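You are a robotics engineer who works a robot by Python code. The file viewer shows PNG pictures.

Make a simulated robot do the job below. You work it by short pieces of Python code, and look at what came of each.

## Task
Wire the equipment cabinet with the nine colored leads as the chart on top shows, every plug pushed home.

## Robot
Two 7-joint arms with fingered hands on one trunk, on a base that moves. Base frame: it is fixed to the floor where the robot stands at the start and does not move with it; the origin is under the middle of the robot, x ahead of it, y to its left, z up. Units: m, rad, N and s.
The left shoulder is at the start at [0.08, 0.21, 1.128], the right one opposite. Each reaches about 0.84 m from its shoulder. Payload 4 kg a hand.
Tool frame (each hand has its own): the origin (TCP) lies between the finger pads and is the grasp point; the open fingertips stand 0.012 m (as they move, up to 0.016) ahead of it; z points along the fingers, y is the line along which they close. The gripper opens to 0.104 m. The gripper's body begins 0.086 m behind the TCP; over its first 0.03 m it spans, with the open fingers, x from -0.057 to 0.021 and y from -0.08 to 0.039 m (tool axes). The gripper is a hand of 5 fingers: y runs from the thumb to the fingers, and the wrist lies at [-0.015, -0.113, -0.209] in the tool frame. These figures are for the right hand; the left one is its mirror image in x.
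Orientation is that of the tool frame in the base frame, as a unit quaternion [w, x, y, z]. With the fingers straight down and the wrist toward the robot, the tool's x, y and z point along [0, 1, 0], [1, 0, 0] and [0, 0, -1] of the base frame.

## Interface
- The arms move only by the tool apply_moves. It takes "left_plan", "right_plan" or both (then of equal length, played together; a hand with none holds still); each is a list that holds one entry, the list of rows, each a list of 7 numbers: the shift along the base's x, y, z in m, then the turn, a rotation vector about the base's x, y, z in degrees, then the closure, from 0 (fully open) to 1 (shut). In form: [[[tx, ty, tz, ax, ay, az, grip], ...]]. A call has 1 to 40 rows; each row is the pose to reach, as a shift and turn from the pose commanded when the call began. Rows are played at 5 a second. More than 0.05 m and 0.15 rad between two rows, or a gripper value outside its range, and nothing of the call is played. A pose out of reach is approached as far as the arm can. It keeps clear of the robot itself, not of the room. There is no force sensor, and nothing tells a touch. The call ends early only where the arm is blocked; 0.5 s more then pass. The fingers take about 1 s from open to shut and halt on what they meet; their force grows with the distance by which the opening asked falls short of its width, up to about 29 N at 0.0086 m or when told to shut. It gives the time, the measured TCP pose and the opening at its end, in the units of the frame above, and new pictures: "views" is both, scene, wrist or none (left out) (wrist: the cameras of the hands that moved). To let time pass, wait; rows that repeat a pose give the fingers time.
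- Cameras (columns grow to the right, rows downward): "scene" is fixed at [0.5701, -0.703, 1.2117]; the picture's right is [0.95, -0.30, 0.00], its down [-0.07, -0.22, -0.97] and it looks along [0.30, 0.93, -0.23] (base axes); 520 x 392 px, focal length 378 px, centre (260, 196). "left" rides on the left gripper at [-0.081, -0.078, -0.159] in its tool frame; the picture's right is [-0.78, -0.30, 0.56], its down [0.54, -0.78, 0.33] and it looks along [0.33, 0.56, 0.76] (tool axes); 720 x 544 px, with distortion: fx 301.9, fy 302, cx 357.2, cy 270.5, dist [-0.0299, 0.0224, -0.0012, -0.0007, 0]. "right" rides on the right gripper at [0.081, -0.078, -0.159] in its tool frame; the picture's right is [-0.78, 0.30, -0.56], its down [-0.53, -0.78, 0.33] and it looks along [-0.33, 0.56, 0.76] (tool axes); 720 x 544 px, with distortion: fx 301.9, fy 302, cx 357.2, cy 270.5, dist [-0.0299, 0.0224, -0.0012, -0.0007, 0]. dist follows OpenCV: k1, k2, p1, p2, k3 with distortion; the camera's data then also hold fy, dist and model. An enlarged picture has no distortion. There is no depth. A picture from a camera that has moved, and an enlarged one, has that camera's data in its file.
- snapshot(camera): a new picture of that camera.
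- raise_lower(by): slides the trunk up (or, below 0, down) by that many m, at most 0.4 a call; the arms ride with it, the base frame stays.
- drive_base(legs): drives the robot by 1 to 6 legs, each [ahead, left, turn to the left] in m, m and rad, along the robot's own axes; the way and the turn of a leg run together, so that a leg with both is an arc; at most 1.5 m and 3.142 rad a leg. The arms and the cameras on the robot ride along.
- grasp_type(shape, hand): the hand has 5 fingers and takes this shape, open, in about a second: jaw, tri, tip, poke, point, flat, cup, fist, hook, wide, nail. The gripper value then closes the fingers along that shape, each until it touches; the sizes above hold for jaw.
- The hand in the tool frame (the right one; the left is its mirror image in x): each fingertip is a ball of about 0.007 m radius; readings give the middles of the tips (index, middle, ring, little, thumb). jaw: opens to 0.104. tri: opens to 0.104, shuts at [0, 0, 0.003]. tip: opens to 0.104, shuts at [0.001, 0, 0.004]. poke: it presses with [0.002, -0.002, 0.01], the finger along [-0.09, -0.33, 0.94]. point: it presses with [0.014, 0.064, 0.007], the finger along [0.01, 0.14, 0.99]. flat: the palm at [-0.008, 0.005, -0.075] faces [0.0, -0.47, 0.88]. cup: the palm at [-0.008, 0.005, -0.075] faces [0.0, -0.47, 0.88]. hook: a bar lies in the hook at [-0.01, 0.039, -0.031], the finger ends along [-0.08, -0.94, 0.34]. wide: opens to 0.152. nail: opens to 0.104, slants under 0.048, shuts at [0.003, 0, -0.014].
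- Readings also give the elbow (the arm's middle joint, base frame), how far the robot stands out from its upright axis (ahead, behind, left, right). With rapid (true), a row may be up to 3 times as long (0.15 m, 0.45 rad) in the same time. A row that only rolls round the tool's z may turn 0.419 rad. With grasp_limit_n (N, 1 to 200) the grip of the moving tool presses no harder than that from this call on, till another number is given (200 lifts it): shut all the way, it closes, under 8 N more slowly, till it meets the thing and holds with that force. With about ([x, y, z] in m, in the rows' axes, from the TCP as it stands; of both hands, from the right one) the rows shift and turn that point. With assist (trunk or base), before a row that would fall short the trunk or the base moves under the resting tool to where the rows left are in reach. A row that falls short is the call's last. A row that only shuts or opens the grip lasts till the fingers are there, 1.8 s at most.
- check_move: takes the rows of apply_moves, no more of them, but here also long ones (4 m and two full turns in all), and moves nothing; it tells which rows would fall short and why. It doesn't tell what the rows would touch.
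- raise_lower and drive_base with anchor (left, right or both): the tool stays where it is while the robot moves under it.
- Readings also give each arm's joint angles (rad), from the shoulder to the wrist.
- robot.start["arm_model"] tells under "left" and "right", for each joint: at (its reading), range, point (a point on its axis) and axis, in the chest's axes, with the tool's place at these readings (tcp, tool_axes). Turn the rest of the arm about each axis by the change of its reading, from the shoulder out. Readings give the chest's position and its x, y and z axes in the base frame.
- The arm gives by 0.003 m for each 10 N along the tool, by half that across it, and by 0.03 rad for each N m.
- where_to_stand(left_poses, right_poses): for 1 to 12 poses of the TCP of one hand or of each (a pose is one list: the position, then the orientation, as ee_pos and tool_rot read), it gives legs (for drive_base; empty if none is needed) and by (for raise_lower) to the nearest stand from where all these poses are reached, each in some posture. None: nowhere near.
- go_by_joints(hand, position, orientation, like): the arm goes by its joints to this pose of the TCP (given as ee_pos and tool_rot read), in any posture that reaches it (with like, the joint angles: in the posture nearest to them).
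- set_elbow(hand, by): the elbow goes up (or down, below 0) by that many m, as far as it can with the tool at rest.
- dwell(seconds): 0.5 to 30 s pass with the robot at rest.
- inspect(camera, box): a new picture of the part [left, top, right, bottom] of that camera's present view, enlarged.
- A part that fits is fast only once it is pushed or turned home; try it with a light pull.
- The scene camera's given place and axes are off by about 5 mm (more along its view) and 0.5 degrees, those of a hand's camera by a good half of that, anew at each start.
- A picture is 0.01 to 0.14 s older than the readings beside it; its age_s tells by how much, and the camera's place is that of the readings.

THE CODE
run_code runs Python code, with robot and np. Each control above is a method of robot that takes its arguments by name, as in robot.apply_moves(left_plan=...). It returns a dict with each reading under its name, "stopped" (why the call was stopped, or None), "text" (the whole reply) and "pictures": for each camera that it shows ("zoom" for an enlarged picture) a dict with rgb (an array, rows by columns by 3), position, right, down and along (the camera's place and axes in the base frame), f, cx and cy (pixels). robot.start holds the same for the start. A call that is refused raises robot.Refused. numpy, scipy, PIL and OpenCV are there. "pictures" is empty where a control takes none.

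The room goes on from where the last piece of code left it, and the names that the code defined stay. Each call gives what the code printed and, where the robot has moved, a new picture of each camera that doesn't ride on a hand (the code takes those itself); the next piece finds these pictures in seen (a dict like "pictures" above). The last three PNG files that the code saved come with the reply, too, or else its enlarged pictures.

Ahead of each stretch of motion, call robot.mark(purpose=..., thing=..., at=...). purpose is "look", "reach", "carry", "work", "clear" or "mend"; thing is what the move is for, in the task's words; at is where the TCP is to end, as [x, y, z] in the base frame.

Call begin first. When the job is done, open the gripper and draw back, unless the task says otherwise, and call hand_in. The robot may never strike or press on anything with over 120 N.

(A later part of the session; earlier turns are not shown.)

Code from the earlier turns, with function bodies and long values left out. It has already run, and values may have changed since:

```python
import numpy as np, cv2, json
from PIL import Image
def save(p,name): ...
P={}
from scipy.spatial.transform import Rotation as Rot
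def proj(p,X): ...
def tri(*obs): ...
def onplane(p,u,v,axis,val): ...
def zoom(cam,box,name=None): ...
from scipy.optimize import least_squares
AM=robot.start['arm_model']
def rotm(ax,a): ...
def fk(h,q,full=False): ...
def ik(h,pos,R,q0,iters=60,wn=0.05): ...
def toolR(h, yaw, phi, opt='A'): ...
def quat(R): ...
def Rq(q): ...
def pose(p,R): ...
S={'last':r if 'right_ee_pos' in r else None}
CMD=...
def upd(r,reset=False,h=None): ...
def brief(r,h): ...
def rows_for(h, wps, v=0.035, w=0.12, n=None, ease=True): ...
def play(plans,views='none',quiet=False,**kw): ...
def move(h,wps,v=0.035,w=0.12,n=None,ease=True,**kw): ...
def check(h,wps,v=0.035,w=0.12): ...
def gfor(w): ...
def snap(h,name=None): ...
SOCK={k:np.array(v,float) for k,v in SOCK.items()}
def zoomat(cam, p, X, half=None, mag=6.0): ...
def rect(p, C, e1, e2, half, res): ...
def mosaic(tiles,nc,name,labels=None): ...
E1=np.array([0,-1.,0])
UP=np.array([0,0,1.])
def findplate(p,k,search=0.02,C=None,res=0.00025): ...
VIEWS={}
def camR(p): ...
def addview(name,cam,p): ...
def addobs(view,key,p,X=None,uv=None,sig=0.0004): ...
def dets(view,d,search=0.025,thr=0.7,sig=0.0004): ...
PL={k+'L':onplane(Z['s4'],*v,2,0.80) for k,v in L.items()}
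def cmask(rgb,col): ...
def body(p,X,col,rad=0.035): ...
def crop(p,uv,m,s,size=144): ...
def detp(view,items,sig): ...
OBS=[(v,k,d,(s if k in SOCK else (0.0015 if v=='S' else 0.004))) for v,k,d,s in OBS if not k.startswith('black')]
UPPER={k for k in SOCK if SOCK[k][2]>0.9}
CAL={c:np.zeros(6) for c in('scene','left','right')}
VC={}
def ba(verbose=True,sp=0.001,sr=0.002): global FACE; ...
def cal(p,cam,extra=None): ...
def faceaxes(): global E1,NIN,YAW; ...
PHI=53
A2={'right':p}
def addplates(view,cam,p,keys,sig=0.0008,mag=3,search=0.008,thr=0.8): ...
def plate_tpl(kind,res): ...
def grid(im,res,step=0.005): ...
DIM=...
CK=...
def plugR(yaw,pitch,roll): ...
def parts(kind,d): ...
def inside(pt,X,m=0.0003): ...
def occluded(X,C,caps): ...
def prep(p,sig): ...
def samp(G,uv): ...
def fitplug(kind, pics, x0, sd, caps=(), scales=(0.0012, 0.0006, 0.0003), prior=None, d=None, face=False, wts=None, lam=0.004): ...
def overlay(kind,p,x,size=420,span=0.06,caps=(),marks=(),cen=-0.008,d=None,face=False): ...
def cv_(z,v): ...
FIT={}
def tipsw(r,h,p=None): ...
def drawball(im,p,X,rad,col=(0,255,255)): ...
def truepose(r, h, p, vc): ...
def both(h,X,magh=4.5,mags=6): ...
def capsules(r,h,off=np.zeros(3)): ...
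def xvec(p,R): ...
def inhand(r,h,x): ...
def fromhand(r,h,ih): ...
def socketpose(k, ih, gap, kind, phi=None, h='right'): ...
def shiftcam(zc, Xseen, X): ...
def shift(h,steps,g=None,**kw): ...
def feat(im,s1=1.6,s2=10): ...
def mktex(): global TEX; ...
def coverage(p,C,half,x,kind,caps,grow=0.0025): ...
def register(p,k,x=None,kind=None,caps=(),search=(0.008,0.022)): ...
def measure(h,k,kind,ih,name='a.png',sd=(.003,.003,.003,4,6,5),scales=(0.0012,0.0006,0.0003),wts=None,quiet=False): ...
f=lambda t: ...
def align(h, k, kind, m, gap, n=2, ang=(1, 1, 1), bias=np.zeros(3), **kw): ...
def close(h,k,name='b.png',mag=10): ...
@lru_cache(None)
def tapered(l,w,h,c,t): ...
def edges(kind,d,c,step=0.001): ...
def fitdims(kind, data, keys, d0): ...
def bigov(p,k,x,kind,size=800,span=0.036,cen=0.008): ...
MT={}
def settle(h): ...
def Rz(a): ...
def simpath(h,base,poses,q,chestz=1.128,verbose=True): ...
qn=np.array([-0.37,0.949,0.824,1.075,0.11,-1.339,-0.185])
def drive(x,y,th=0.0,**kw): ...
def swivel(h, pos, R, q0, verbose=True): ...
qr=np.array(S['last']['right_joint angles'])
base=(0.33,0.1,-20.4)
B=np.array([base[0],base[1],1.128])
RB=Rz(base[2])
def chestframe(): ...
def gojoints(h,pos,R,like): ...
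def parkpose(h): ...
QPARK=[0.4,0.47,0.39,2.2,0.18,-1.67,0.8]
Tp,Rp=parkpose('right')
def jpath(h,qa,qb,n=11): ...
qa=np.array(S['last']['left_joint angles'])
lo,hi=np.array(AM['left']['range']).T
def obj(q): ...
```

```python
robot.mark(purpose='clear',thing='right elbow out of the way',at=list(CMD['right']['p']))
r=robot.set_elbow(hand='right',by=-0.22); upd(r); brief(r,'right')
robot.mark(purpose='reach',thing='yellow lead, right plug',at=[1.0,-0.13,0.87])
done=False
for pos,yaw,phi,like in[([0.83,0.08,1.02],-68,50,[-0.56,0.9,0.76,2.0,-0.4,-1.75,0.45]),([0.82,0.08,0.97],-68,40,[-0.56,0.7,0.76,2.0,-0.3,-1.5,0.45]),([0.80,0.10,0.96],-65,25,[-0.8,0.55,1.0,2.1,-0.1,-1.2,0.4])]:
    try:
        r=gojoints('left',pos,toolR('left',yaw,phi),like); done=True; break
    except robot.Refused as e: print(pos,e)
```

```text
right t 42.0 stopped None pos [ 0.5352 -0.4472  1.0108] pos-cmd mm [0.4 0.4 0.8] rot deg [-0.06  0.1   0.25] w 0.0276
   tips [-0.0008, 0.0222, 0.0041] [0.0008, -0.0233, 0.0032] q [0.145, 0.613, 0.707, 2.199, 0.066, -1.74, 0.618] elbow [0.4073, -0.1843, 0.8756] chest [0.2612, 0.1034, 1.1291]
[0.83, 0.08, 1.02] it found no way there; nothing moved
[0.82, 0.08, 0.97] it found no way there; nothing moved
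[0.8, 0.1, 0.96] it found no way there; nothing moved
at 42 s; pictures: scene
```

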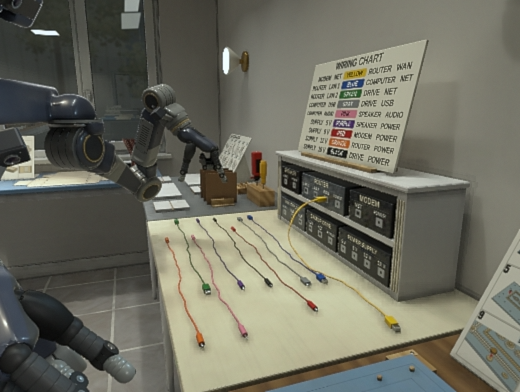

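```python
check('left',[([0.83,0.08,1.0],toolR('left',-68,50),gfor(0.03))])
check('left',[([0.83,0.08,1.0],toolR('left',-68,50),gfor(0.03)),([0.925,-0.13,0.87],toolR('left',-95,53),gfor(0.03))])
C0,RC=chestframe()
for pos,yaw,phi in[((0.45,0.3,-0.12),-20,20),((0.5,0.2,-0.14),-40,16),((0.42,0.3,-0.12),-45,40)]:
    print(pos,yaw,phi); check('left',[(C0+RC@np.array(pos),RC@toolR('left',yaw,phi),gfor(0.03))]); swivel('left',np.array(pos),toolR('left',yaw,phi),qa)
```

```text
left hand would fall short: row 4, 5, 6, 7, 8, 9, 10 (row 4: joint 1, 2 at its end (1 is at the shoulder); short by 0.031 m and 0.122 rad; another posture of the arm reaches the last pose; with assist the robot looks for a place from which the rows are in reach)
left fingertips at the last pose, as now bent (base frame): [[0.88, 0.1, 0.999], [0.81, 0.113, 1.031], [0.799, 0.128, 1.027], [0.794, 0.139, 1.024], [0.772, 0.057, 0.999]]
left hand would fall short: row 7, 8, 9, 10, 11, 12, 13, 14, 15, 16, 17, 18, 19, 20, 21, 22, 23 (row 7: joint 1, 2 at its end (1 is at the shoulder); short by 0.024 m and 0.087 rad; another posture of the arm reaches the last pose; with assist the robot looks for a place from which the rows are in reach)
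left fingertips at the last pose, as now bent (base frame): [[0.978, -0.136, 0.869], [0.922, -0.094, 0.903], [0.919, -0.076, 0.9], [0.919, -0.064, 0.898], [0.862, -0.126, 0.869]]
(0.45, 0.3, -0.12) -20 20
every row is in reach
left fingertips at the last pose, as now bent (base frame): [[0.823, 0.268, 1.008], [0.747, 0.256, 1.017], [0.733, 0.26, 1.004], [0.726, 0.266, 0.996], [0.747, 0.18, 1.008]]
    [-0.46  2.12  2.34  2.45  0.05 -1.33 -1.09] elbow [0.29 0.08 0.17] m 0.05
    [-0.62  1.95  2.19  2.45  0.08 -1.32 -0.86] elbow [0.29 0.04 0.12] m 0.12
    [-0.75  1.75  2.07  2.45  0.1  -1.3  -0.62] elbow [ 0.28 -0.    0.06] m 0.12
    [-0.85  1.53  1.98  2.45  0.11 -1.27 -0.37] elbow [ 0.26 -0.03 -0.  ] m 0.12
    [-0.94  1.31  1.9   2.45  0.12 -1.24 -0.12] elbow [ 0.23 -0.04 -0.07] m 0.12
    [-1.01  1.08  1.84  2.45  0.12 -1.21  0.14] elbow [ 0.2  -0.03 -0.14] m 0.12
    [-1.09  0.84  1.79  2.45  0.12 -1.18  0.4 ] elbow [ 0.17 -0.   -0.2 ] m 0.12
    [-1.16  0.61  1.76  2.45  0.1  -1.16  0.66] elbow [ 0.13  0.04 -0.24] m 0.12
    [-1.3   0.3   1.78  2.45  0.07 -1.13  0.99] elbow [ 0.08  0.11 -0.28] m 0.12
    [-1.5   0.14  1.91  2.45  0.05 -1.12  1.18] elbow [ 0.06  0.16 -0.3 ] m 0.12
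    [-1.76  0.08  2.14  2.45  0.04 -1.11  1.25] elbow [ 0.05  0.18 -0.3 ] m 0.11
(0.5, 0.2, -0.14) -40 16
every row is in reach
left fingertips at the last pose, as now bent (base frame): [[0.847, 0.141, 0.988], [0.77, 0.156, 0.993], [0.76, 0.164, 0.98], [0.755, 0.171, 0.971], [0.745, 0.085, 0.988]]
    [-1.77  0.06  1.99  2.26  0.29 -0.93  1.11] elbow [ 0.05  0.19 -0.3 ] m 0.09
    [-1.52  0.14  1.78  2.26  0.31 -0.96  1.01] elbow [ 0.06  0.16 -0.3 ] m 0.30
    [-1.37  0.34  1.73  2.26  0.34 -1.02  0.79] elbow [ 0.08  0.1  -0.28] m 0.30
    [-1.26  0.65  1.77  2.26  0.35 -1.13  0.45] elbow [ 0.12  0.03 -0.24] m 0.30
    [-1.18  0.88  1.83  2.26  0.34 -1.21  0.21] elbow [ 0.15 -0.02 -0.19] m 0.30
    [-1.1   1.11  1.89  2.26  0.3  -1.28 -0.03] elbow [ 0.18 -0.04 -0.13] m 0.30
    [-1.01  1.33  1.98  2.26  0.25 -1.35 -0.27] elbow [ 0.22 -0.05 -0.06] m 0.30
    [-0.9   1.55  2.08  2.26  0.18 -1.4  -0.51] elbow [ 0.25 -0.04  0.  ] m 0.30
    [-0.78  1.74  2.19  2.26  0.11 -1.43 -0.74] elbow [ 0.28 -0.01  0.06] m 0.30
    [-0.63  1.92  2.34  2.26  0.03 -1.45 -0.97] elbow [0.29 0.03 0.12] m 0.23
    [-0.45  2.06  2.51  2.26 -0.04 -1.45 -1.18] elbow [0.3  0.08 0.15] m 0.06
(0.42, 0.3, -0.12) -45 40
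every row is in reach
left fingertips at the last pose, as now bent (base frame): [[0.808, 0.259, 1.007], [0.736, 0.275, 1.032], [0.725, 0.287, 1.025], [0.719, 0.298, 1.021], [0.703, 0.211, 1.008]]
    [-1.28 -1.08  1.81  2.35  1.   -1.1   1.47] elbow [-0.02  0.45 -0.14] m 0.07
    [-1.4  -0.8   2.    2.35  0.94 -1.34  1.29] elbow [ 0.02  0.41 -0.21] m 0.21
    [-1.55 -0.63  2.2   2.35  0.88 -1.49  1.17] elbow [ 0.06  0.38 -0.25] m 0.21
    [-1.74 -0.52  2.42  2.35  0.81 -1.61  1.07] elbow [ 0.09  0.34 -0.27] m 0.13
at 42 s; pictures: scene
```

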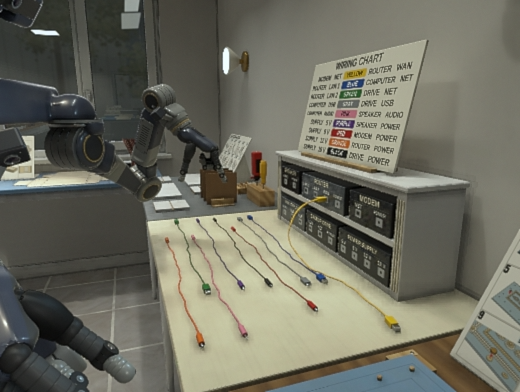

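```python
r=drive(0.335,0.10,S['last']['robot x, y, heading'][2])
C0,RC=chestframe(); x=FIT['yellowR']; a=plugR(*x[3:])[:,0]; G=x[:3]-0.015*a; print(G)
Rg=toolR('left',x[3],PHI); pre=G+np.array([-0.012,0.006,0.055])
wps=[(C0+RC@np.array([0.49,0.21,-0.13]),RC@toolR('left',-42,17),gfor(0.06)),(C0+RC@np.array([0.60,0.08,-0.15]),RC@toolR('left',-58,30),gfor(0.035)),(pre,Rg,gfor(0.03))]
for w_ in wps: print(w_[0])
print(len(rows_for('left',wps))); check('left',wps)
```

```text
base [0.3372, 0.0989, -0.361] None
[ 1.0081 -0.1428  0.8065]
[0.8697 0.1252 0.9984]
[ 0.927  -0.0351  0.9783]
[ 0.9961 -0.1368  0.8615]
37
left hand would fall short: row 24, 25, 26, 27, 28, 29, 30, 31, 32, 33, 34, 35, 36, 37 (row 24: joint 1 at its end (1 is at the shoulder); short by 0.006 m and 0.017 rad; another posture of the arm reaches the last pose; with assist the robot looks for a place from which the rows are in reach)
left fingertips at the last pose, as now bent (base frame): [[1.05, -0.146, 0.86], [0.998, -0.101, 0.895], [0.995, -0.083, 0.891], [0.996, -0.07, 0.89], [0.936, -0.128, 0.861]]
at 44 s; pictures: scene
```

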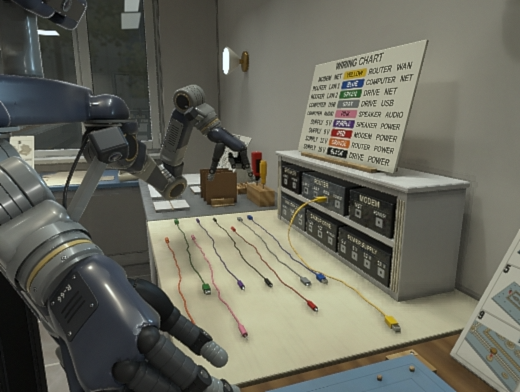

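```python
r=move('left',wps[:1],v=0.04,w=0.14)
for pos,yaw,phi,like in[([0.93,-0.04,0.98],-80,35,[-0.4,0.7,0.6,1.7,-0.1,-1.1,0.4]),([0.91,0.0,0.98],-75,25,[-0.4,0.6,0.6,1.9,0,-1.1,0.5])]:
    try:
        r=gojoints('left',pos,toolR('left',yaw,phi),like); break
    except robot.Refused as e: print(pos,e)
check('left',[(pre,Rg,gfor(0.03))])
```

```text
left t 47.5 stopped None pos [0.8695 0.125  0.9995] pos-cmd mm [-0.2 -0.2  1.1] rot deg [0.25 0.06 0.2 ] w 0.0621
   tips [0.0, 0.0367, 0.004] [-0.0015, -0.0378, 0.0027] q [-1.456, -0.073, 1.707, 2.307, 0.38, -1.009, 1.173] elbow [0.4689, 0.2952, 0.8304] chest [0.3366, 0.1005, 1.129]
   > left joints allow a turn about the tool's z of: [0.0, 0.0]
left t 51.3 stopped None pos [ 0.9296 -0.04    0.98  ] pos-cmd mm [-0.4  0.   0. ] rot deg [ 0.06 -0.12 -0.06] w 0.0621
   tips [0.0, 0.0367, 0.004] [-0.0015, -0.0378, 0.0027] q [-1.012, 1.265, 1.482, 1.812, -0.309, -1.201, -0.005] elbow [0.5192, -0.014, 1.0372] chest [0.3371, 0.0981, 1.1287]
every row is in reach
left fingertips at the last pose, as now bent (base frame): [[1.032, -0.145, 0.858], [0.998, -0.101, 0.894], [0.997, -0.083, 0.89], [0.998, -0.07, 0.889], [0.958, -0.134, 0.86]]
at 51 s; pictures: scene
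```

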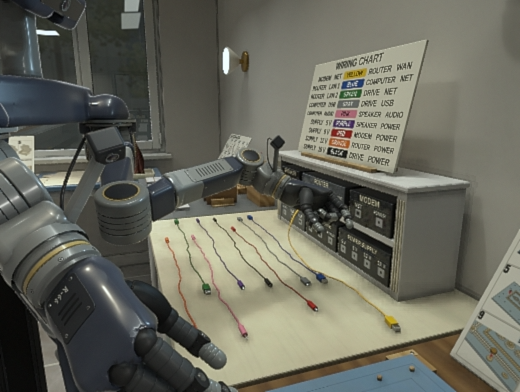

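```python
def visible(p,X,margin=25):
    if (X-p['position'])@p['along']<0.05: return False
    u,v=proj(p,X)[0]; H,W=p['rgb'].shape[:2]; return margin<u<W-margin and margin<v<H-margin
NV=[3]
def autoview(h,thr=0.85,done=(),verbose=False):
    # add the present hand picture's socket plates to the calibration; returns the view's name and picture
    p=snap(h); pc=cal(p,h); name='V%d'%NV[0]; NV[0]+=1; got=[]
    for k in SOCK:
        if k in done or not visible(pc,SOCK[k]): continue
        v=SOCK[k]-pc['position']; D=np.linalg.norm(v)
        if v@NIN/D<0.3 or D>0.55: continue
        zc=cal(zoomat(h,pc,SOCK[k],mag=float(np.clip(D*14,2.5,6))),h)
        if not np.allclose(zc['position'],pc['position'],atol=1e-6): continue
        X,sc=findplate(zc,k,0.012)
        if verbose: print(k,((X-SOCK[k])*1e3).round(1),round(sc,2))
        if sc>thr: got.append((k,zc,X))
    if len(got)>=2:
        addview(name,h,p)
        for k,zc,X in got: addobs(name,k,zc,X,sig=0.001)
        return name,p
    return None,p
DONE={'wan'}
print(autoview('left',done=DONE,verbose=True)[0])
r=move('left',[(pre,Rg,gfor(0.03))],views='wrist'); save(r['pictures']['left'],'a.png')
settle('left'); vn,p=autoview('left',done=DONE,verbose=True); print(vn)
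s=ba(sp=0.0012); faceaxes(); SC=cal(P['scene'],'scene')
```

```text
5v [ 0.  -0.4  1.1] 0.99
9v [ 0.4 -9.8 -6. ] 0.3
12v [  0.5 -10.7 -10.1] 0.22
19v [-0.5 12.   7. ] 0.25
mo_net [-0.   0.1  0.2] 0.98
mo_power [-0.   0.6  0.2] 0.98
V3
left t 53.2 stopped None pos [ 0.9971 -0.1367  0.8599] pos-cmd mm [ 1.   0.1 -1.6] rot deg [0.24 0.13 0.18] w 0.0314
   tips [0.0001, 0.0212, 0.0031] [0.0, -0.0224, 0.0025] q [-0.7, 1.194, 1.349, 1.04, -0.438, -0.97, -0.093] elbow [0.6026, 0.0203, 1.0134] chest [0.3374, 0.0979, 1.1287]
   > left joints allow a turn about the tool's z of: [1.396, -1.222]
12v [-0.   0.8 10.5] 0.41
19v [-0.5 12.   1.5] 0.39
None
scene [ -2.   -0.7  -8.8   9.1 -12.9  -1.9] sd [3.2 2.2 3.2 1.1 2.3 2. ]
left [ 1.8  1.5 -0.4 -4.   3.3 -0.5] sd [1.9 2.1 1.9 3.  2.8 2.1]
right [ 0.2 -1.3  4.2  2.1 -1.5  1.1] sd [1.7 2.  2.  2.2 2.5 2.2]
face [ 1.0624 -0.0429  0.8439  0.9599  0.8074] sd [0.0023 0.0025 0.0019 0.0018 0.0021]
S rms 0.29 [0. 0. 0. 0. 0. 0.]
L0 rms 0.25 [-0.   0.2  0.3 -0.6  0.6  0. ]
R0 rms 0.18 [-0.1  0.   0.4 -0.5 -0.5 -0. ]
L1 rms 0.20 [ 0.1 -0.1 -0.   0.1  0.1  0. ]
R1 rms 0.18 [ 0.8 -0.2 -0.   0.5  0.6 -0.1]
R2 rms 0.18 [-0.6 -0.   0.2  0.3 -0.4  0.3]
V3 rms 0.17 [ 0.2  0.1 -0.3 -0.2 -0.1 -0.1]
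at 53 s; pictures: scene, a.png
```

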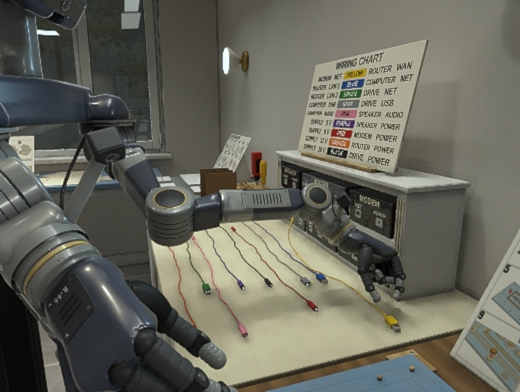

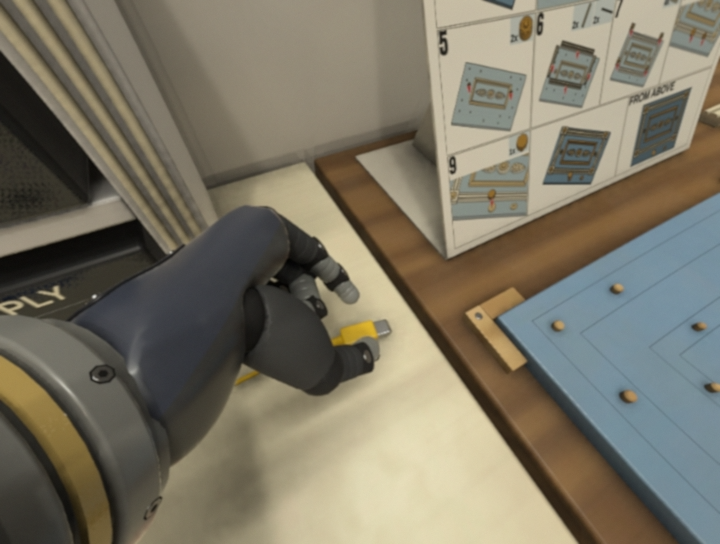

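```python
TABLE=0.800
def blend(h,gain=0.35):
    c=CMD[h]; c['p']=c['p']+gain*(np.array(S['last'][h+'_ee_pos'])-c['p'])
def lying(h,col,x0,name='a.png',sd=(.005,.005,0,8,2,2),scales=(0.003,0.0015,0.0006,0.0003),scene=False):
    # fit the lying plug in the hand picture, with the camera put where the tracked tool pose says
    kind=CK[col]; blend(h); p,_=settle(h); blend(h); r=S['last']; off=CMD[h]['p']-np.array(r[h+'_ee_pos'])
    x0=np.array(x0,float); x0[2]=TABLE+DIM[kind]['H']/2 if sd[2]==0 else x0[2]
    z=cal(zoomat(h,cal(p,h),x0[:3]-0.012*plugR(*x0[3:])[:,0],mag=4),h); z['position']=z['position']+off; caps=capsules(r,h,off)
    sd=list(sd)
    if kind in('power','audio'): sd[5]=0
    x,sc=fitplug(kind,[z],x0,sd,caps,scales=scales); print(col,'lying',x,'fit %.2f'%sc,'moved',((x-x0)[:3]*1e3).round(1))
    im=z['rgb'].copy(); drawball(im,z,caps[0][0],0.007); drawball(im,z,caps[1][0],0.008)
    mosaic([overlay(kind,z,x,size=546,span=0.07,caps=caps),im[:,87:633]],2,name); S['ly']=dict(x=x,z=z,caps=caps,p=p); return x
x=lying('left','yellow',FIT['yellowR'])
```

```text
yellow lying [  1.0067  -0.1585   0.8064 -97.9662  -1.7237  -0.0478] fit 1.03 moved [ 0.9 -0.8  0. ]
at 53 s; pictures: a.png
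```

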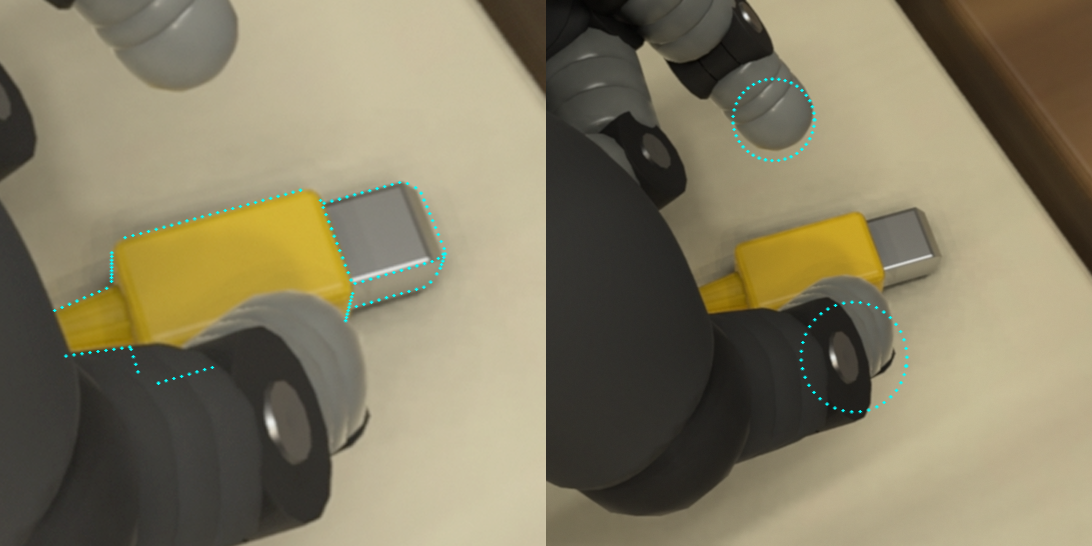

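```python
r=robot.dwell(seconds=0.5); upd(r); brief(r,'left')
p,_=settle('left'); r=S['last']; ti,tt=tipsw(r,'left'); z=zoomat('left',cal(p,'left'),(ti+tt)/2,mag=4.5); zc=cal(z,'left'); im=z['rgb'].copy()
drawball(im,zc,ti,0.007); drawball(im,zc,tt,0.008); Image.fromarray(im).resize((1440,1092),Image.BICUBIC).save('a.png'); print(proj(zc,ti)*2,proj(zc,tt)*2); LT=(z,r)
```

```text
left t 53.7 stopped None pos [ 0.9971 -0.1367  0.8599] pos-cmd mm [ 0.9 -0.7 -0.5] rot deg [0.05 0.01 0.3 ] w 0.0305
   tips [0.0001, 0.0219, 0.0035] [-0.0002, -0.023, 0.0031] q [-0.702, 1.194, 1.349, 1.042, -0.438, -0.97, -0.093] elbow [0.6031, 0.0175, 1.0162] chest [0.3375, 0.098, 1.1287]
[[627.9731 289.541 ]] [[818.1124 837.259 ]]
at 54 s; pictures: scene, a.png
```

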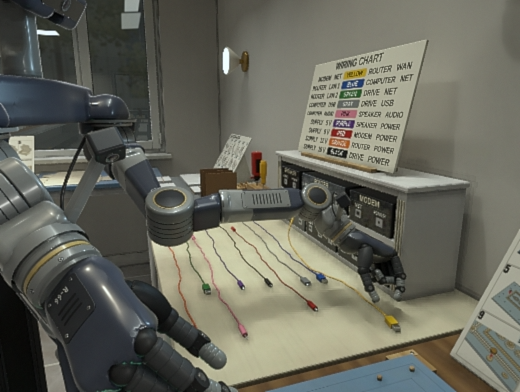

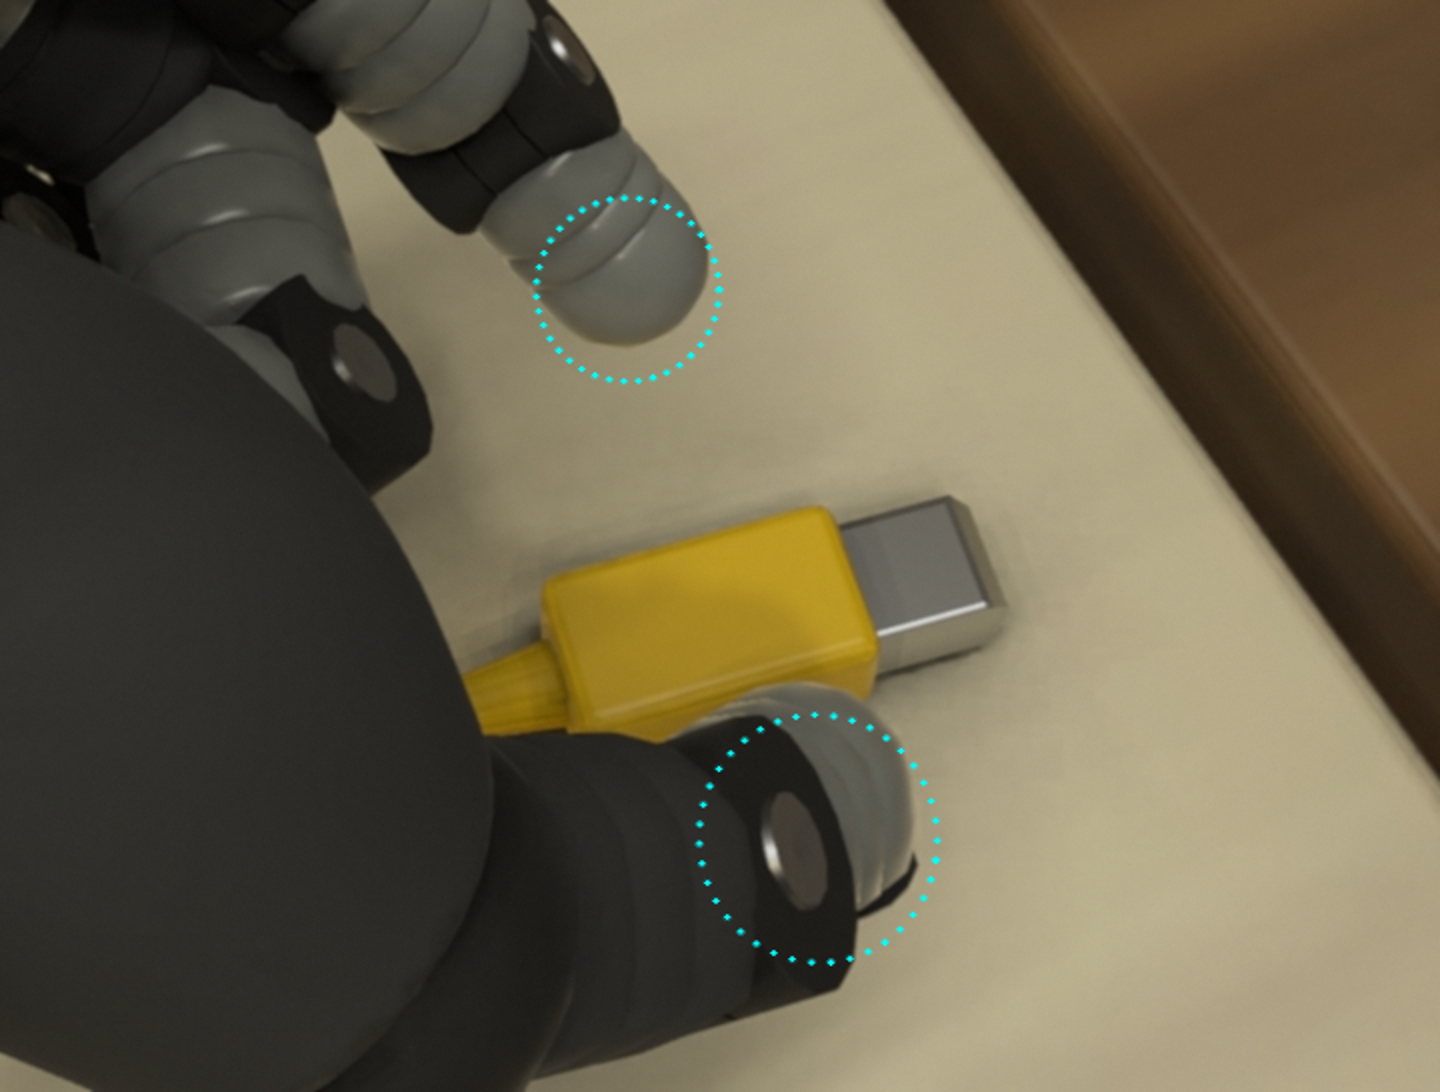

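```python
TIPOBS=[]
def addtip(h,z,Xt,uv):
    d=np.array([(uv[0]-z['cx'])/z['f'],(uv[1]-z['cy'])/z['f'],1.]); TIPOBS.append((h,MT[h][1].T@(np.array(Xt)-MT[h][0]),d/np.linalg.norm(d)))
addtip('left',LT[0],LT[1]['left_fingertips'][0],(310,128)); addtip('left',LT[0],LT[1]['left_fingertips'][4],(398.5,401.5))
addtip('right',A2['tips'],A2['r']['right_fingertips'][0],(408,131)); addtip('right',A2['tips'],A2['r']['right_fingertips'][4],(308,429))
import inspect as _insp
def ba(verbose=True,sp=0.0012,sr=0.002):
    global FACE
    cams=['scene','left','right']; vs=[v for v in VIEWS if VIEWS[v]['cam']!='scene']
    ks=list(SOCK); ps=sorted({k for _,k,_,_ in OBS if k not in SOCK})
    x0=np.r_[np.concatenate([CAL[c] for c in cams]),np.concatenate([VC.get(v,np.zeros(6)) for v in vs]),np.concatenate([SOCK[k] for k in ks]),np.concatenate([PL[k] for k in ps]),FACE]
    ov=[o[0] for o in OBS]; oi=np.array([(ks+ps).index(o[1]) for o in OBS]); D=np.array([o[2] for o in OBS]); sg=np.array([o[3] for o in OBS])
    allv=list(VIEWS); vi=np.array([allv.index(v) for v in ov]); up=np.array([k in UPPER for k in ks])
    def unpack(x):
        c=x[:18].reshape(3,6); v=x[18:18+6*len(vs)].reshape(-1,6); X=x[18+6*len(vs):-5].reshape(-1,3); return c,v,X,x[-5:]
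    def f(x,split=False):
        c,v,X,m=unpack(x); Rs=[];Ps=[]
        for n in allv:
            V=VIEWS[n]; e=c[cams.index(V['cam'])]
            if V['cam']!='scene': e=e+v[vs.index(n)]
            Rs.append(V['R']@Rot.from_rotvec(e[3:]).as_matrix()); Ps.append(V['p']+V['R']@e[:3])
        Rs=np.array(Rs)[vi];Ps=np.array(Ps)[vi]
        d=np.einsum('nij,ni->nj',Rs,X[oi]-Ps); d/=np.linalg.norm(d,axis=1)[:,None]
        r1=((d-D)/sg[:,None]); Xs=X[:len(ks)]; Xp=X[len(ks):]
        if split: return r1
        pri=[c[0]/np.array([.005,.005,.008,.008,.008,.008]),c[1]/np.array([.003]*3+[.005]*3),c[2]/np.array([.003]*3+[.005]*3),(v/np.array([sp]*3+[sr]*3)).ravel(),
             (Xs[:,0]-m[0]-m[1]*(Xs[:,1]-0.28))/0.0003,(Xs[:,2]-np.where(up,m[3],m[2]))/0.0003,(Xp[:,2]-m[4])/0.0015]
        for h,Xc,dd in TIPOBS:
            e=c[cams.index(h)]; q=Rot.from_rotvec(e[3:]).as_matrix().T@(Xc-e[:3]); pri.append((q/np.linalg.norm(q)-dd)/0.003)
        return np.concatenate([r1.ravel()]+pri)
    s=least_squares(f,x0,x_scale=0.001,loss='soft_l1',f_scale=2.0); c,v,X,m=unpack(s.x)
    for i,n in enumerate(cams): CAL[n]=c[i]
    for i,n in enumerate(vs): VC[n]=v[i]
    for i,k in enumerate(ks): SOCK[k]=X[i]
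    for i,k in enumerate(ps): PL[k]=X[len(ks)+i]
    FACE=m; cov=np.linalg.inv(s.jac.T@s.jac); sd=np.sqrt(np.diag(cov))
    if verbose:
        for i,n in enumerate(cams): print(n,(c[i]*1e3).round(1),'sd',(sd[6*i:6*i+6]*1e3).round(1))
        print('face',m,'sd',sd[-5:])
    return s
def recal():
    global SC,TABLE
    ba(); faceaxes(); SC=cal(P['scene'],'scene'); TABLE=FACE[2]-0.0441; print('yaw',YAW,'table',TABLE)
recal()
x=lying('left','yellow',x)
```

```text
scene [ -3.5  -0.1 -10.6   9.  -13.4  -1.9] sd [2.8 2.  2.6 1.1 2.2 2. ]
left [ 2.7  3.7 -1.6 -3.7  3.7 -0.5] sd [0.7 0.8 1.5 2.8 2.5 1.8]
right [ 0.1  1.1  3.1  1.7 -1.6  0.9] sd [0.6 0.7 1.6 2.2 2.4 2.1]
face [ 1.0601 -0.0435  0.8435  0.9595  0.8069] sd [0.0013 0.0025 0.0017 0.0015 0.0018]
yaw 2.488077504121079 table 0.799354635253262
yellow lying [  1.0039  -0.1579   0.8058 -97.0735  -3.6446   0.4015] fit 1.07 moved [-2.8  0.5  0. ]
at 54 s; pictures: a.png
```

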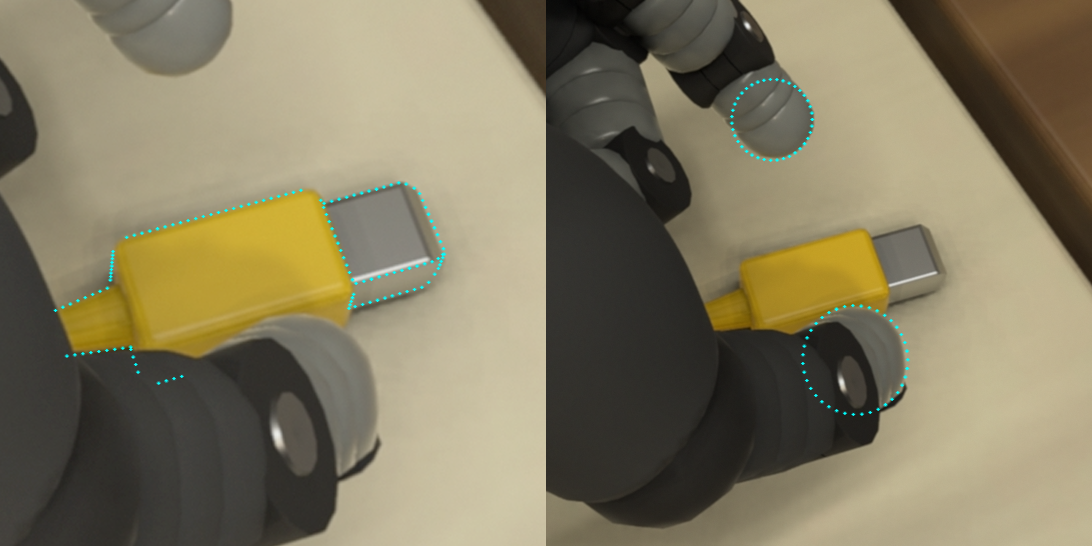

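```python
def grasp(h,col,x,back=0.016,zt=0.0068,phi=None,name='a.png',thing=None):
    kind=CK[col]; a=plugR(x[3],0,0)[:,0]; G=x[:3]-back*a; G[2]=TABLE+zt; Rg=toolR(h,x[3],phi or PHI); Tg=G-Rg@np.array([0,0,0.003]); g=gfor(DIM[kind]['W']+0.013)
    robot.mark(purpose='reach',thing=thing or col+' lead plug',at=[float(v) for v in Tg])
    rows=rows_for(h,[(Tg+[0,0,0.018],Rg,g),(Tg,Rg,g)],v=0.016); rows+=[rows[-1][:6]+[gfor(DIM[kind]['W']+0.006)],rows[-1][:6]+[1.0]]
    r=play({h:rows}); return held(h,col,x,name)
def held(h,col,x,name='a.png',sd=(.003,.003,.001,6,4,4)):
    kind=CK[col]; p,_=settle(h); r=S['last']; off=CMD[h]['p']-np.array(r[h+'_ee_pos'])
    z=cal(zoomat(h,cal(p,h),x[:3]-0.012*plugR(*x[3:])[:,0],mag=4),h); z['position']=z['position']+off; caps=capsules(r,h,off); sd=list(sd)
    if kind in('power','audio'): sd[5]=0
    x0=np.array(x); x0[4]=0
    x2,sc=fitplug(kind,[z],x0,sd,caps,scales=(0.002,0.001,0.0005,0.0003)); xx=x2.copy(); xx[:3]-=off; ih=inhand(r,h,xx)
    print('held',x2,'fit %.2f'%sc,'in hand',ih[0],'axis',ih[1][:,0])
    zs=cal(zoomat('scene',SC,x2[:3],mag=6),'scene')
    mosaic([overlay(kind,z,x2,size=500,span=0.07,caps=caps),overlay(kind,zs,x2,size=500,span=0.12,caps=caps)],2,name); return ih
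IH=grasp('left','yellow',x,thing='yellow lead, right plug')
```

```text
left t 56.1 stopped None pos [ 1.0071 -0.1414  0.8108] pos-cmd mm [ 1.  -1.1  2.2] rot deg [ 0.1  -0.09 -0.07] w 0.0176
   tips [-0.0022, 0.0115, 0.0019] [-0.002, -0.0123, 0.001] q [-0.648, 1.126, 1.356, 0.901, -0.389, -0.831, -0.093] elbow [0.6138, 0.0303, 0.9954] chest [0.3371, 0.0981, 1.1287]
   > left joints allow a turn about the tool's z of: [1.222, -1.047]
held [  1.0046  -0.1585   0.8041 -96.3357  -3.5929  -0.8522] fit 1.16 in hand [-0.012   0.0008  0.0145] axis [-0.7622  0.012   0.6472]
at 56 s; pictures: scene, a.png
```

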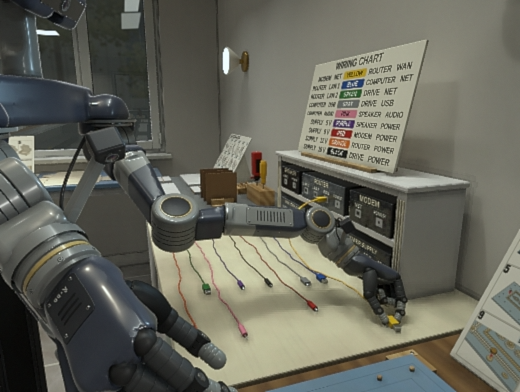

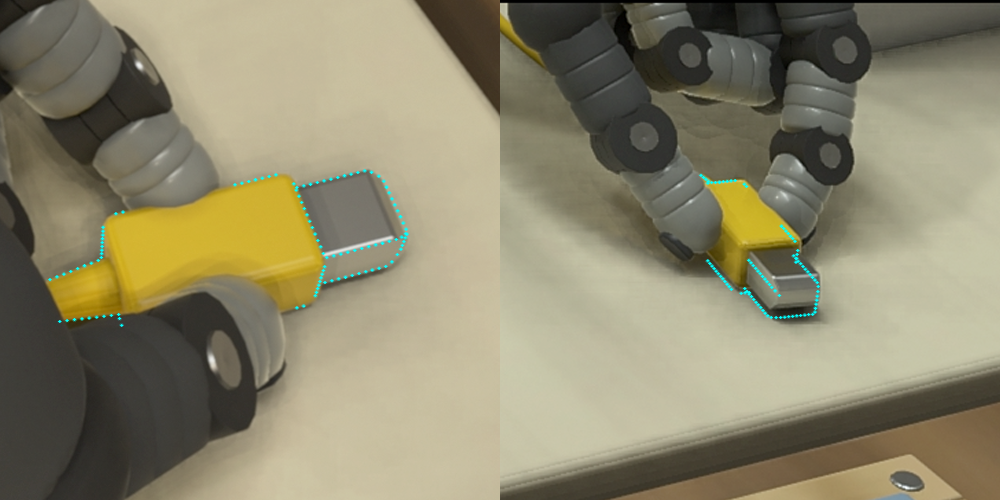

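```python
def nominal_ih(h,ih):
    Rp=toolR(h,0,PHI).T; return (ih[0],Rp)
def carry(h,k,col,ih,vias,gap=0.008,v=0.03,phi=None,thing=None):
    kind=CK[col]; Tp,Rp=socketpose(k,ih,gap,kind,phi=phi or PHI,h=h)
    wps=[(np.array(p_,float),toolR(h,y_,phi or PHI),1) for p_,y_ in vias]+[(Tp,Rp,1)]
    rows=rows_for(h,wps,v=v); rr=robot.check_move(**{h+'_plan':[rows]})
    if 'every row is in reach' not in rr['text']: print(rr['text']); return None
    robot.mark(purpose='carry',thing=thing or '%s lead plug to %s'%(col,NAME[k]),at=[float(a) for a in Tp])
    r=play({h:rows}); blend(h); settle(h); return measure(h,k,kind,ih,scales=(0.002,0.0012,0.0006,0.0003))
NAME={'sp_audio':'SPEAKER AUDIO','sp_power':'SPEAKER POWER','lan1':'ROUTER LAN 1','lan2':'ROUTER LAN 2','wan':'ROUTER WAN','pc_audio':'COMPUTER AUDIO','pc_net':'COMPUTER NET','pc_usb':'COMPUTER USB','dr_usb':'DRIVE USB','dr_net':'DRIVE NET','dr_power':'DRIVE POWER','5v':'SUPPLY 5 V','9v':'SUPPLY 9 V','12v':'SUPPLY 12 V','19v':'SUPPLY 19 V','rt_power':'ROUTER POWER','mo_net':'MODEM NET','mo_power':'MODEM POWER'}
mktex(); IH=nominal_ih('left',IH); T0=CMD['left']['p']; Tp,_=socketpose('mo_net',IH,0.008,'net',phi=PHI,h='left')
m=carry('left','mo_net','yellow',IH,[(T0+[-0.005,0.003,0.03],-96),([0.965,-0.05,0.925],-55),(Tp-NIN*0.025+[0,-0.008,0],-3)])
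save(m['p'],'b.png')
```

```text
left t 60.1 stopped None pos [1.0276 0.0937 0.9652] pos-cmd mm [-0.6 -0.8  1.4] rot deg [0.21 0.03 0.12] w 0.0168
   tips [-0.0008, 0.0131, 0.003] [-0.0022, -0.0132, 0.0025] q [-0.731, 1.339, 1.168, 1.026, -1.936, -1.358, 1.998] elbow [0.6002, 0.0026, 1.0553] chest [0.3383, 0.0992, 1.1314]
   > left joints allow a turn about the tool's z of: [1.047, -1.222]
reg 0.89 shift [ 0.2 -1.4 -0.6] fit 1.97 tip-socket mm: in -8.4 right -0.0 up 0.2 | shoulder in -22.0 | yaw 1.6 pitch -0.6 roll -2.6 | vs expected [ 0.8  0.4 -1.5]
at 60 s; pictures: scene, a.png, b.png
```

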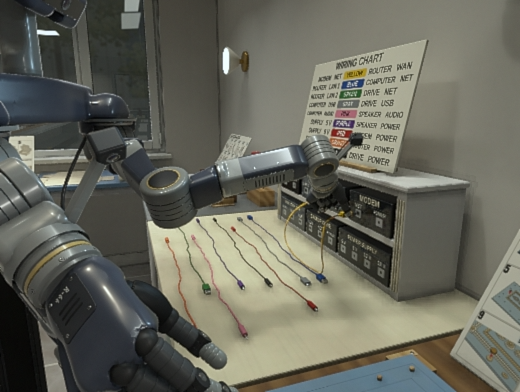

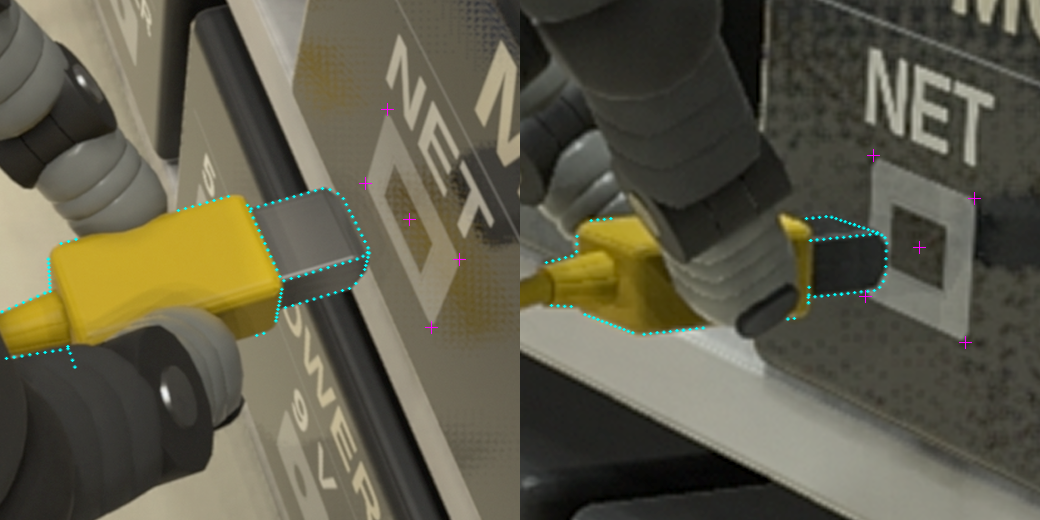

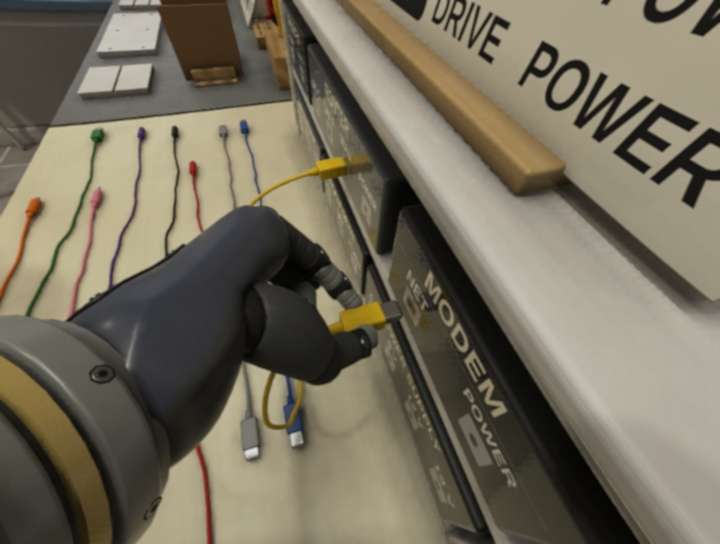

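```python
robot.mark(purpose='work',thing='yellow lead plug into MODEM NET',at=list(CMD['left']['p']+NIN*0.022))
r=align('left','mo_net','net',m,0.001,n=3,ang=(0.7,0,0.7)); settle('left'); m=measure('left','mo_net','net',m['ih'])
```

```text
align dT mm [ 7.3  0.7 -0.2] turn [ 1.8  0.1 -1.1]
left t 61.1 stopped None pos [1.0345 0.0947 0.9651] pos-cmd mm [-0.8 -0.3  1. ] rot deg [-0.11  0.09 -0.05] w 0.0168
   tips [-0.0008, 0.0131, 0.003] [-0.001, -0.0124, 0.0024] q [-0.709, 1.337, 1.155, 0.99, -1.943, -1.351, 1.99] elbow [0.6076, 0.0088, 1.0512] chest [0.338, 0.0993, 1.1314]
   > left joints allow a turn about the tool's z of: [1.047, -1.222]
reg 0.85 shift [-0.1 -0.3 -0.2] fit 1.98 tip-socket mm: in -0.6 right 1.1 up 1.7 | shoulder in -14.2 | yaw -0.7 pitch 0.9 roll -0.5 | vs expected [ 0.  -0.6  1.2]
at 61 s; pictures: scene, a.png
```

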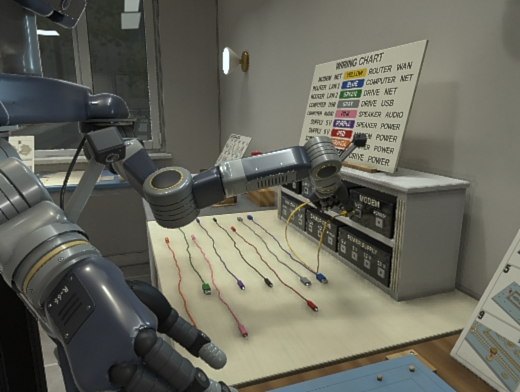

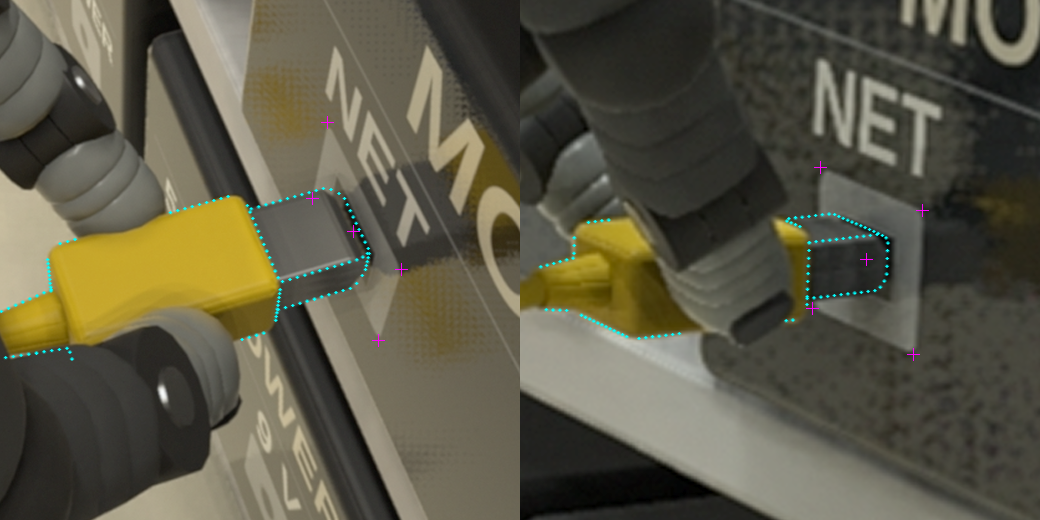

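```python
def big(k,kind,name='b.png'):
    m=S['m']; mosaic([bigov(m['zh'],k,m['x'],kind,size=640),bigov(m['zs'],k,m['x'],kind,size=640)],2,name)
m=measure('left','mo_net','net',m['ih'],name=None); big('mo_net','net')
```

```text
reg 0.85 shift [-0.1 -0.3 -0.2] fit 1.96 tip-socket mm: in -0.6 right 1.1 up 1.7 | shoulder in -14.2 | yaw -0.6 pitch 0.9 roll -0.2 | vs expected [ 0.1  0.  -0. ]
at 61 s; pictures: b.png
```

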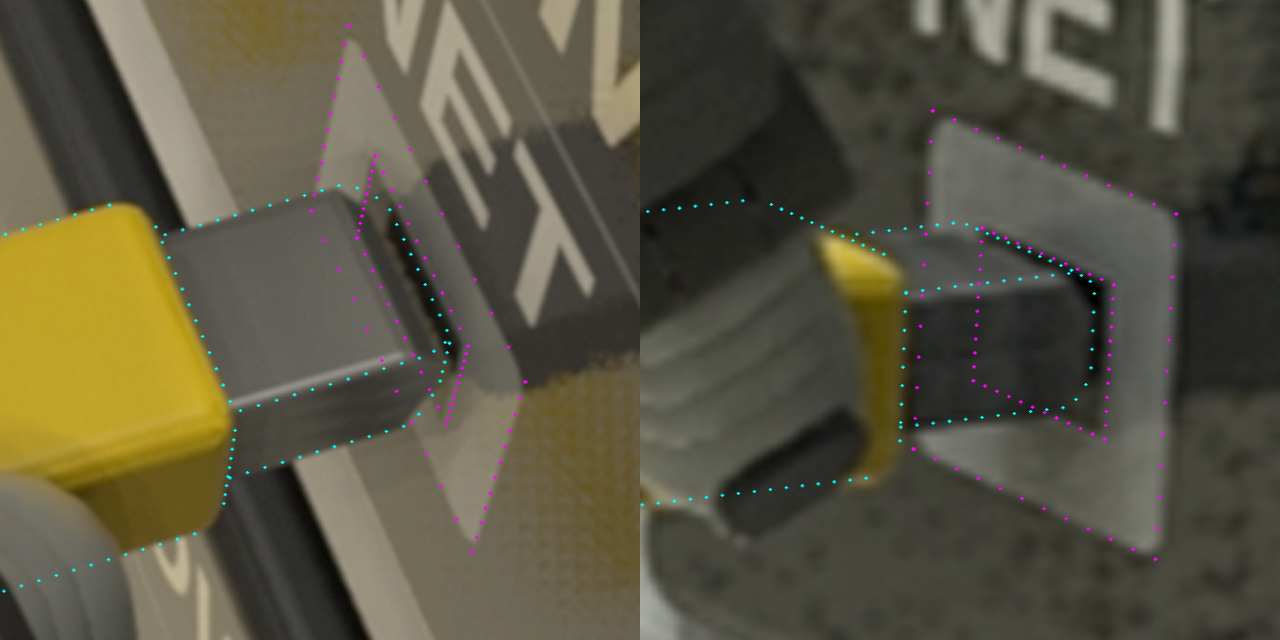

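```python
def enter(h,k,kind,m,depth=0.005,gain=0.9,extra=np.zeros(3)):
    d=m['d']; lat=-(d-NIN*(d@NIN))*gain+extra; f0=-(d@NIN); steps=[lat,lat+NIN*max(0,f0-0.0005)] if np.linalg.norm(lat)>0.0006 else [lat+NIN*max(0,f0-0.0005)]
    n=max(1,int(round(depth/0.0018))); steps+=[lat+NIN*(f0+depth*i/n) for i in range(1,n+1)]
    r=shift(h,steps); settle(h); return measure(h,k,kind,m['ih'],sd=(.003,.003,.003,6,6,5),scales=(0.002,0.0012,0.0006,0.0003))
m=enter('left','mo_net','net',m)
```

```text
left t 62.3 stopped None pos [1.0392 0.095  0.9659] pos-cmd mm [-1.6 -1.2  3.3] rot deg [-0.04  0.09  0.09] w 0.0168
   tips [-0.0008, 0.0131, 0.003] [-0.001, -0.0124, 0.0024] q [-0.691, 1.337, 1.152, 0.969, -1.939, -1.349, 1.997] elbow [0.6114, 0.0098, 1.0544] chest [0.3371, 0.0994, 1.1315]
   > left joints allow a turn about the tool's z of: [1.047, -1.222]
reg 0.82 shift [0.4 0.4 0.4] fit 2.17 tip-socket mm: in 2.8 right 0.4 up -0.1 | shoulder in -10.8 | yaw -1.1 pitch 0.5 roll -0.2 | vs expected [-0.2  0.9 -2. ]
at 62 s; pictures: scene, a.png
```

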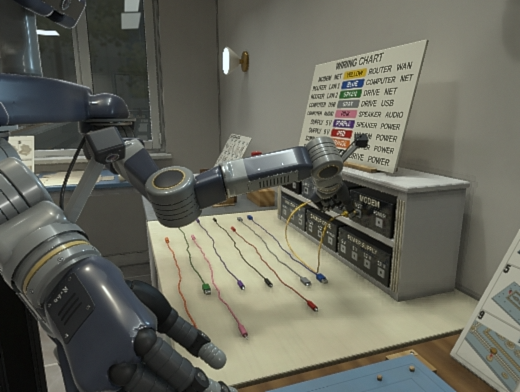

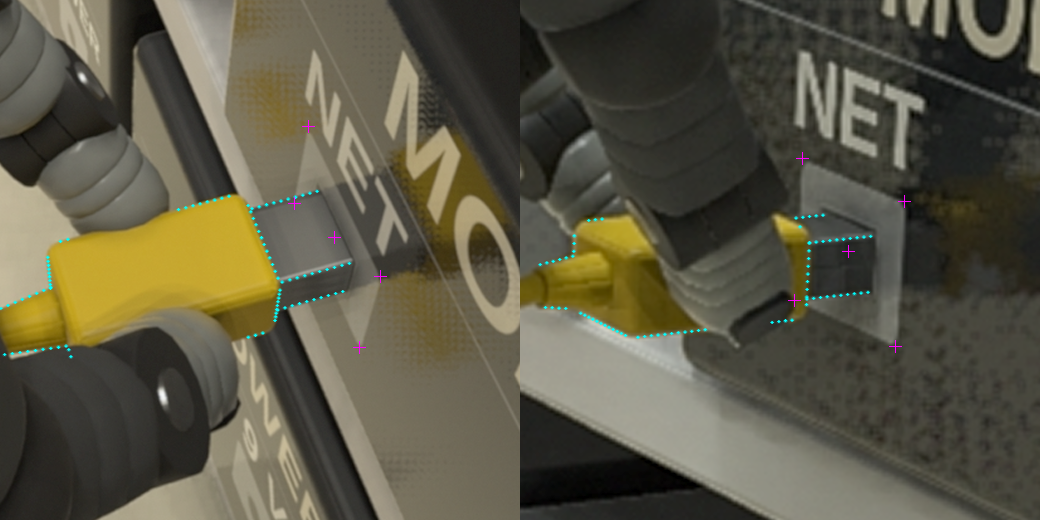

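```python
def push(h,k,kind,m,over=0.0048,side=0.0015,down=0.0005,step=0.0025):
    rem=-((m['x'][:3]-SOCK[k])@NIN)-0.0005; L_=rem+over; n=int(np.ceil(L_/step)); lat=E1*side*(1 if h=='left' else -1)-UP*down
    r=shift(h,[lat*min(1,(i+1)/n)+NIN*L_*i/n for i in range(1,n+1)]); S['lat']=lat; settle(h)
    return measure(h,k,kind,m['ih'],sd=(.003,.003,.003,5,5,4))
m=push('left','mo_net','net',m); z=close('left','mo_net')
```

```text
left t 64.2 stopped None pos [1.0511 0.0946 0.9646] pos-cmd mm [-4.9 -0.7  2.5] rot deg [-0.11  0.09  0.31] w 0.0155
   tips [-0.0008, 0.0131, 0.003] [-0.0002, -0.0113, 0.0007] q [-0.639, 1.351, 1.14, 0.887, -1.941, -1.361, 2.028] elbow [0.6265, 0.0126, 1.0573] chest [0.3356, 0.1, 1.1307]
   > left joints allow a turn about the tool's z of: [1.047, -1.047]
reg 0.63 shift [0.6 1.1 0.7] fit 2.04 tip-socket mm: in 13.0 right 0.5 up 0.1 | shoulder in -0.6 | yaw -2.5 pitch 0.6 roll 2.5 | vs expected [-2.1  0.2  1. ]
at 64 s; pictures: scene, a.png, b.png
```

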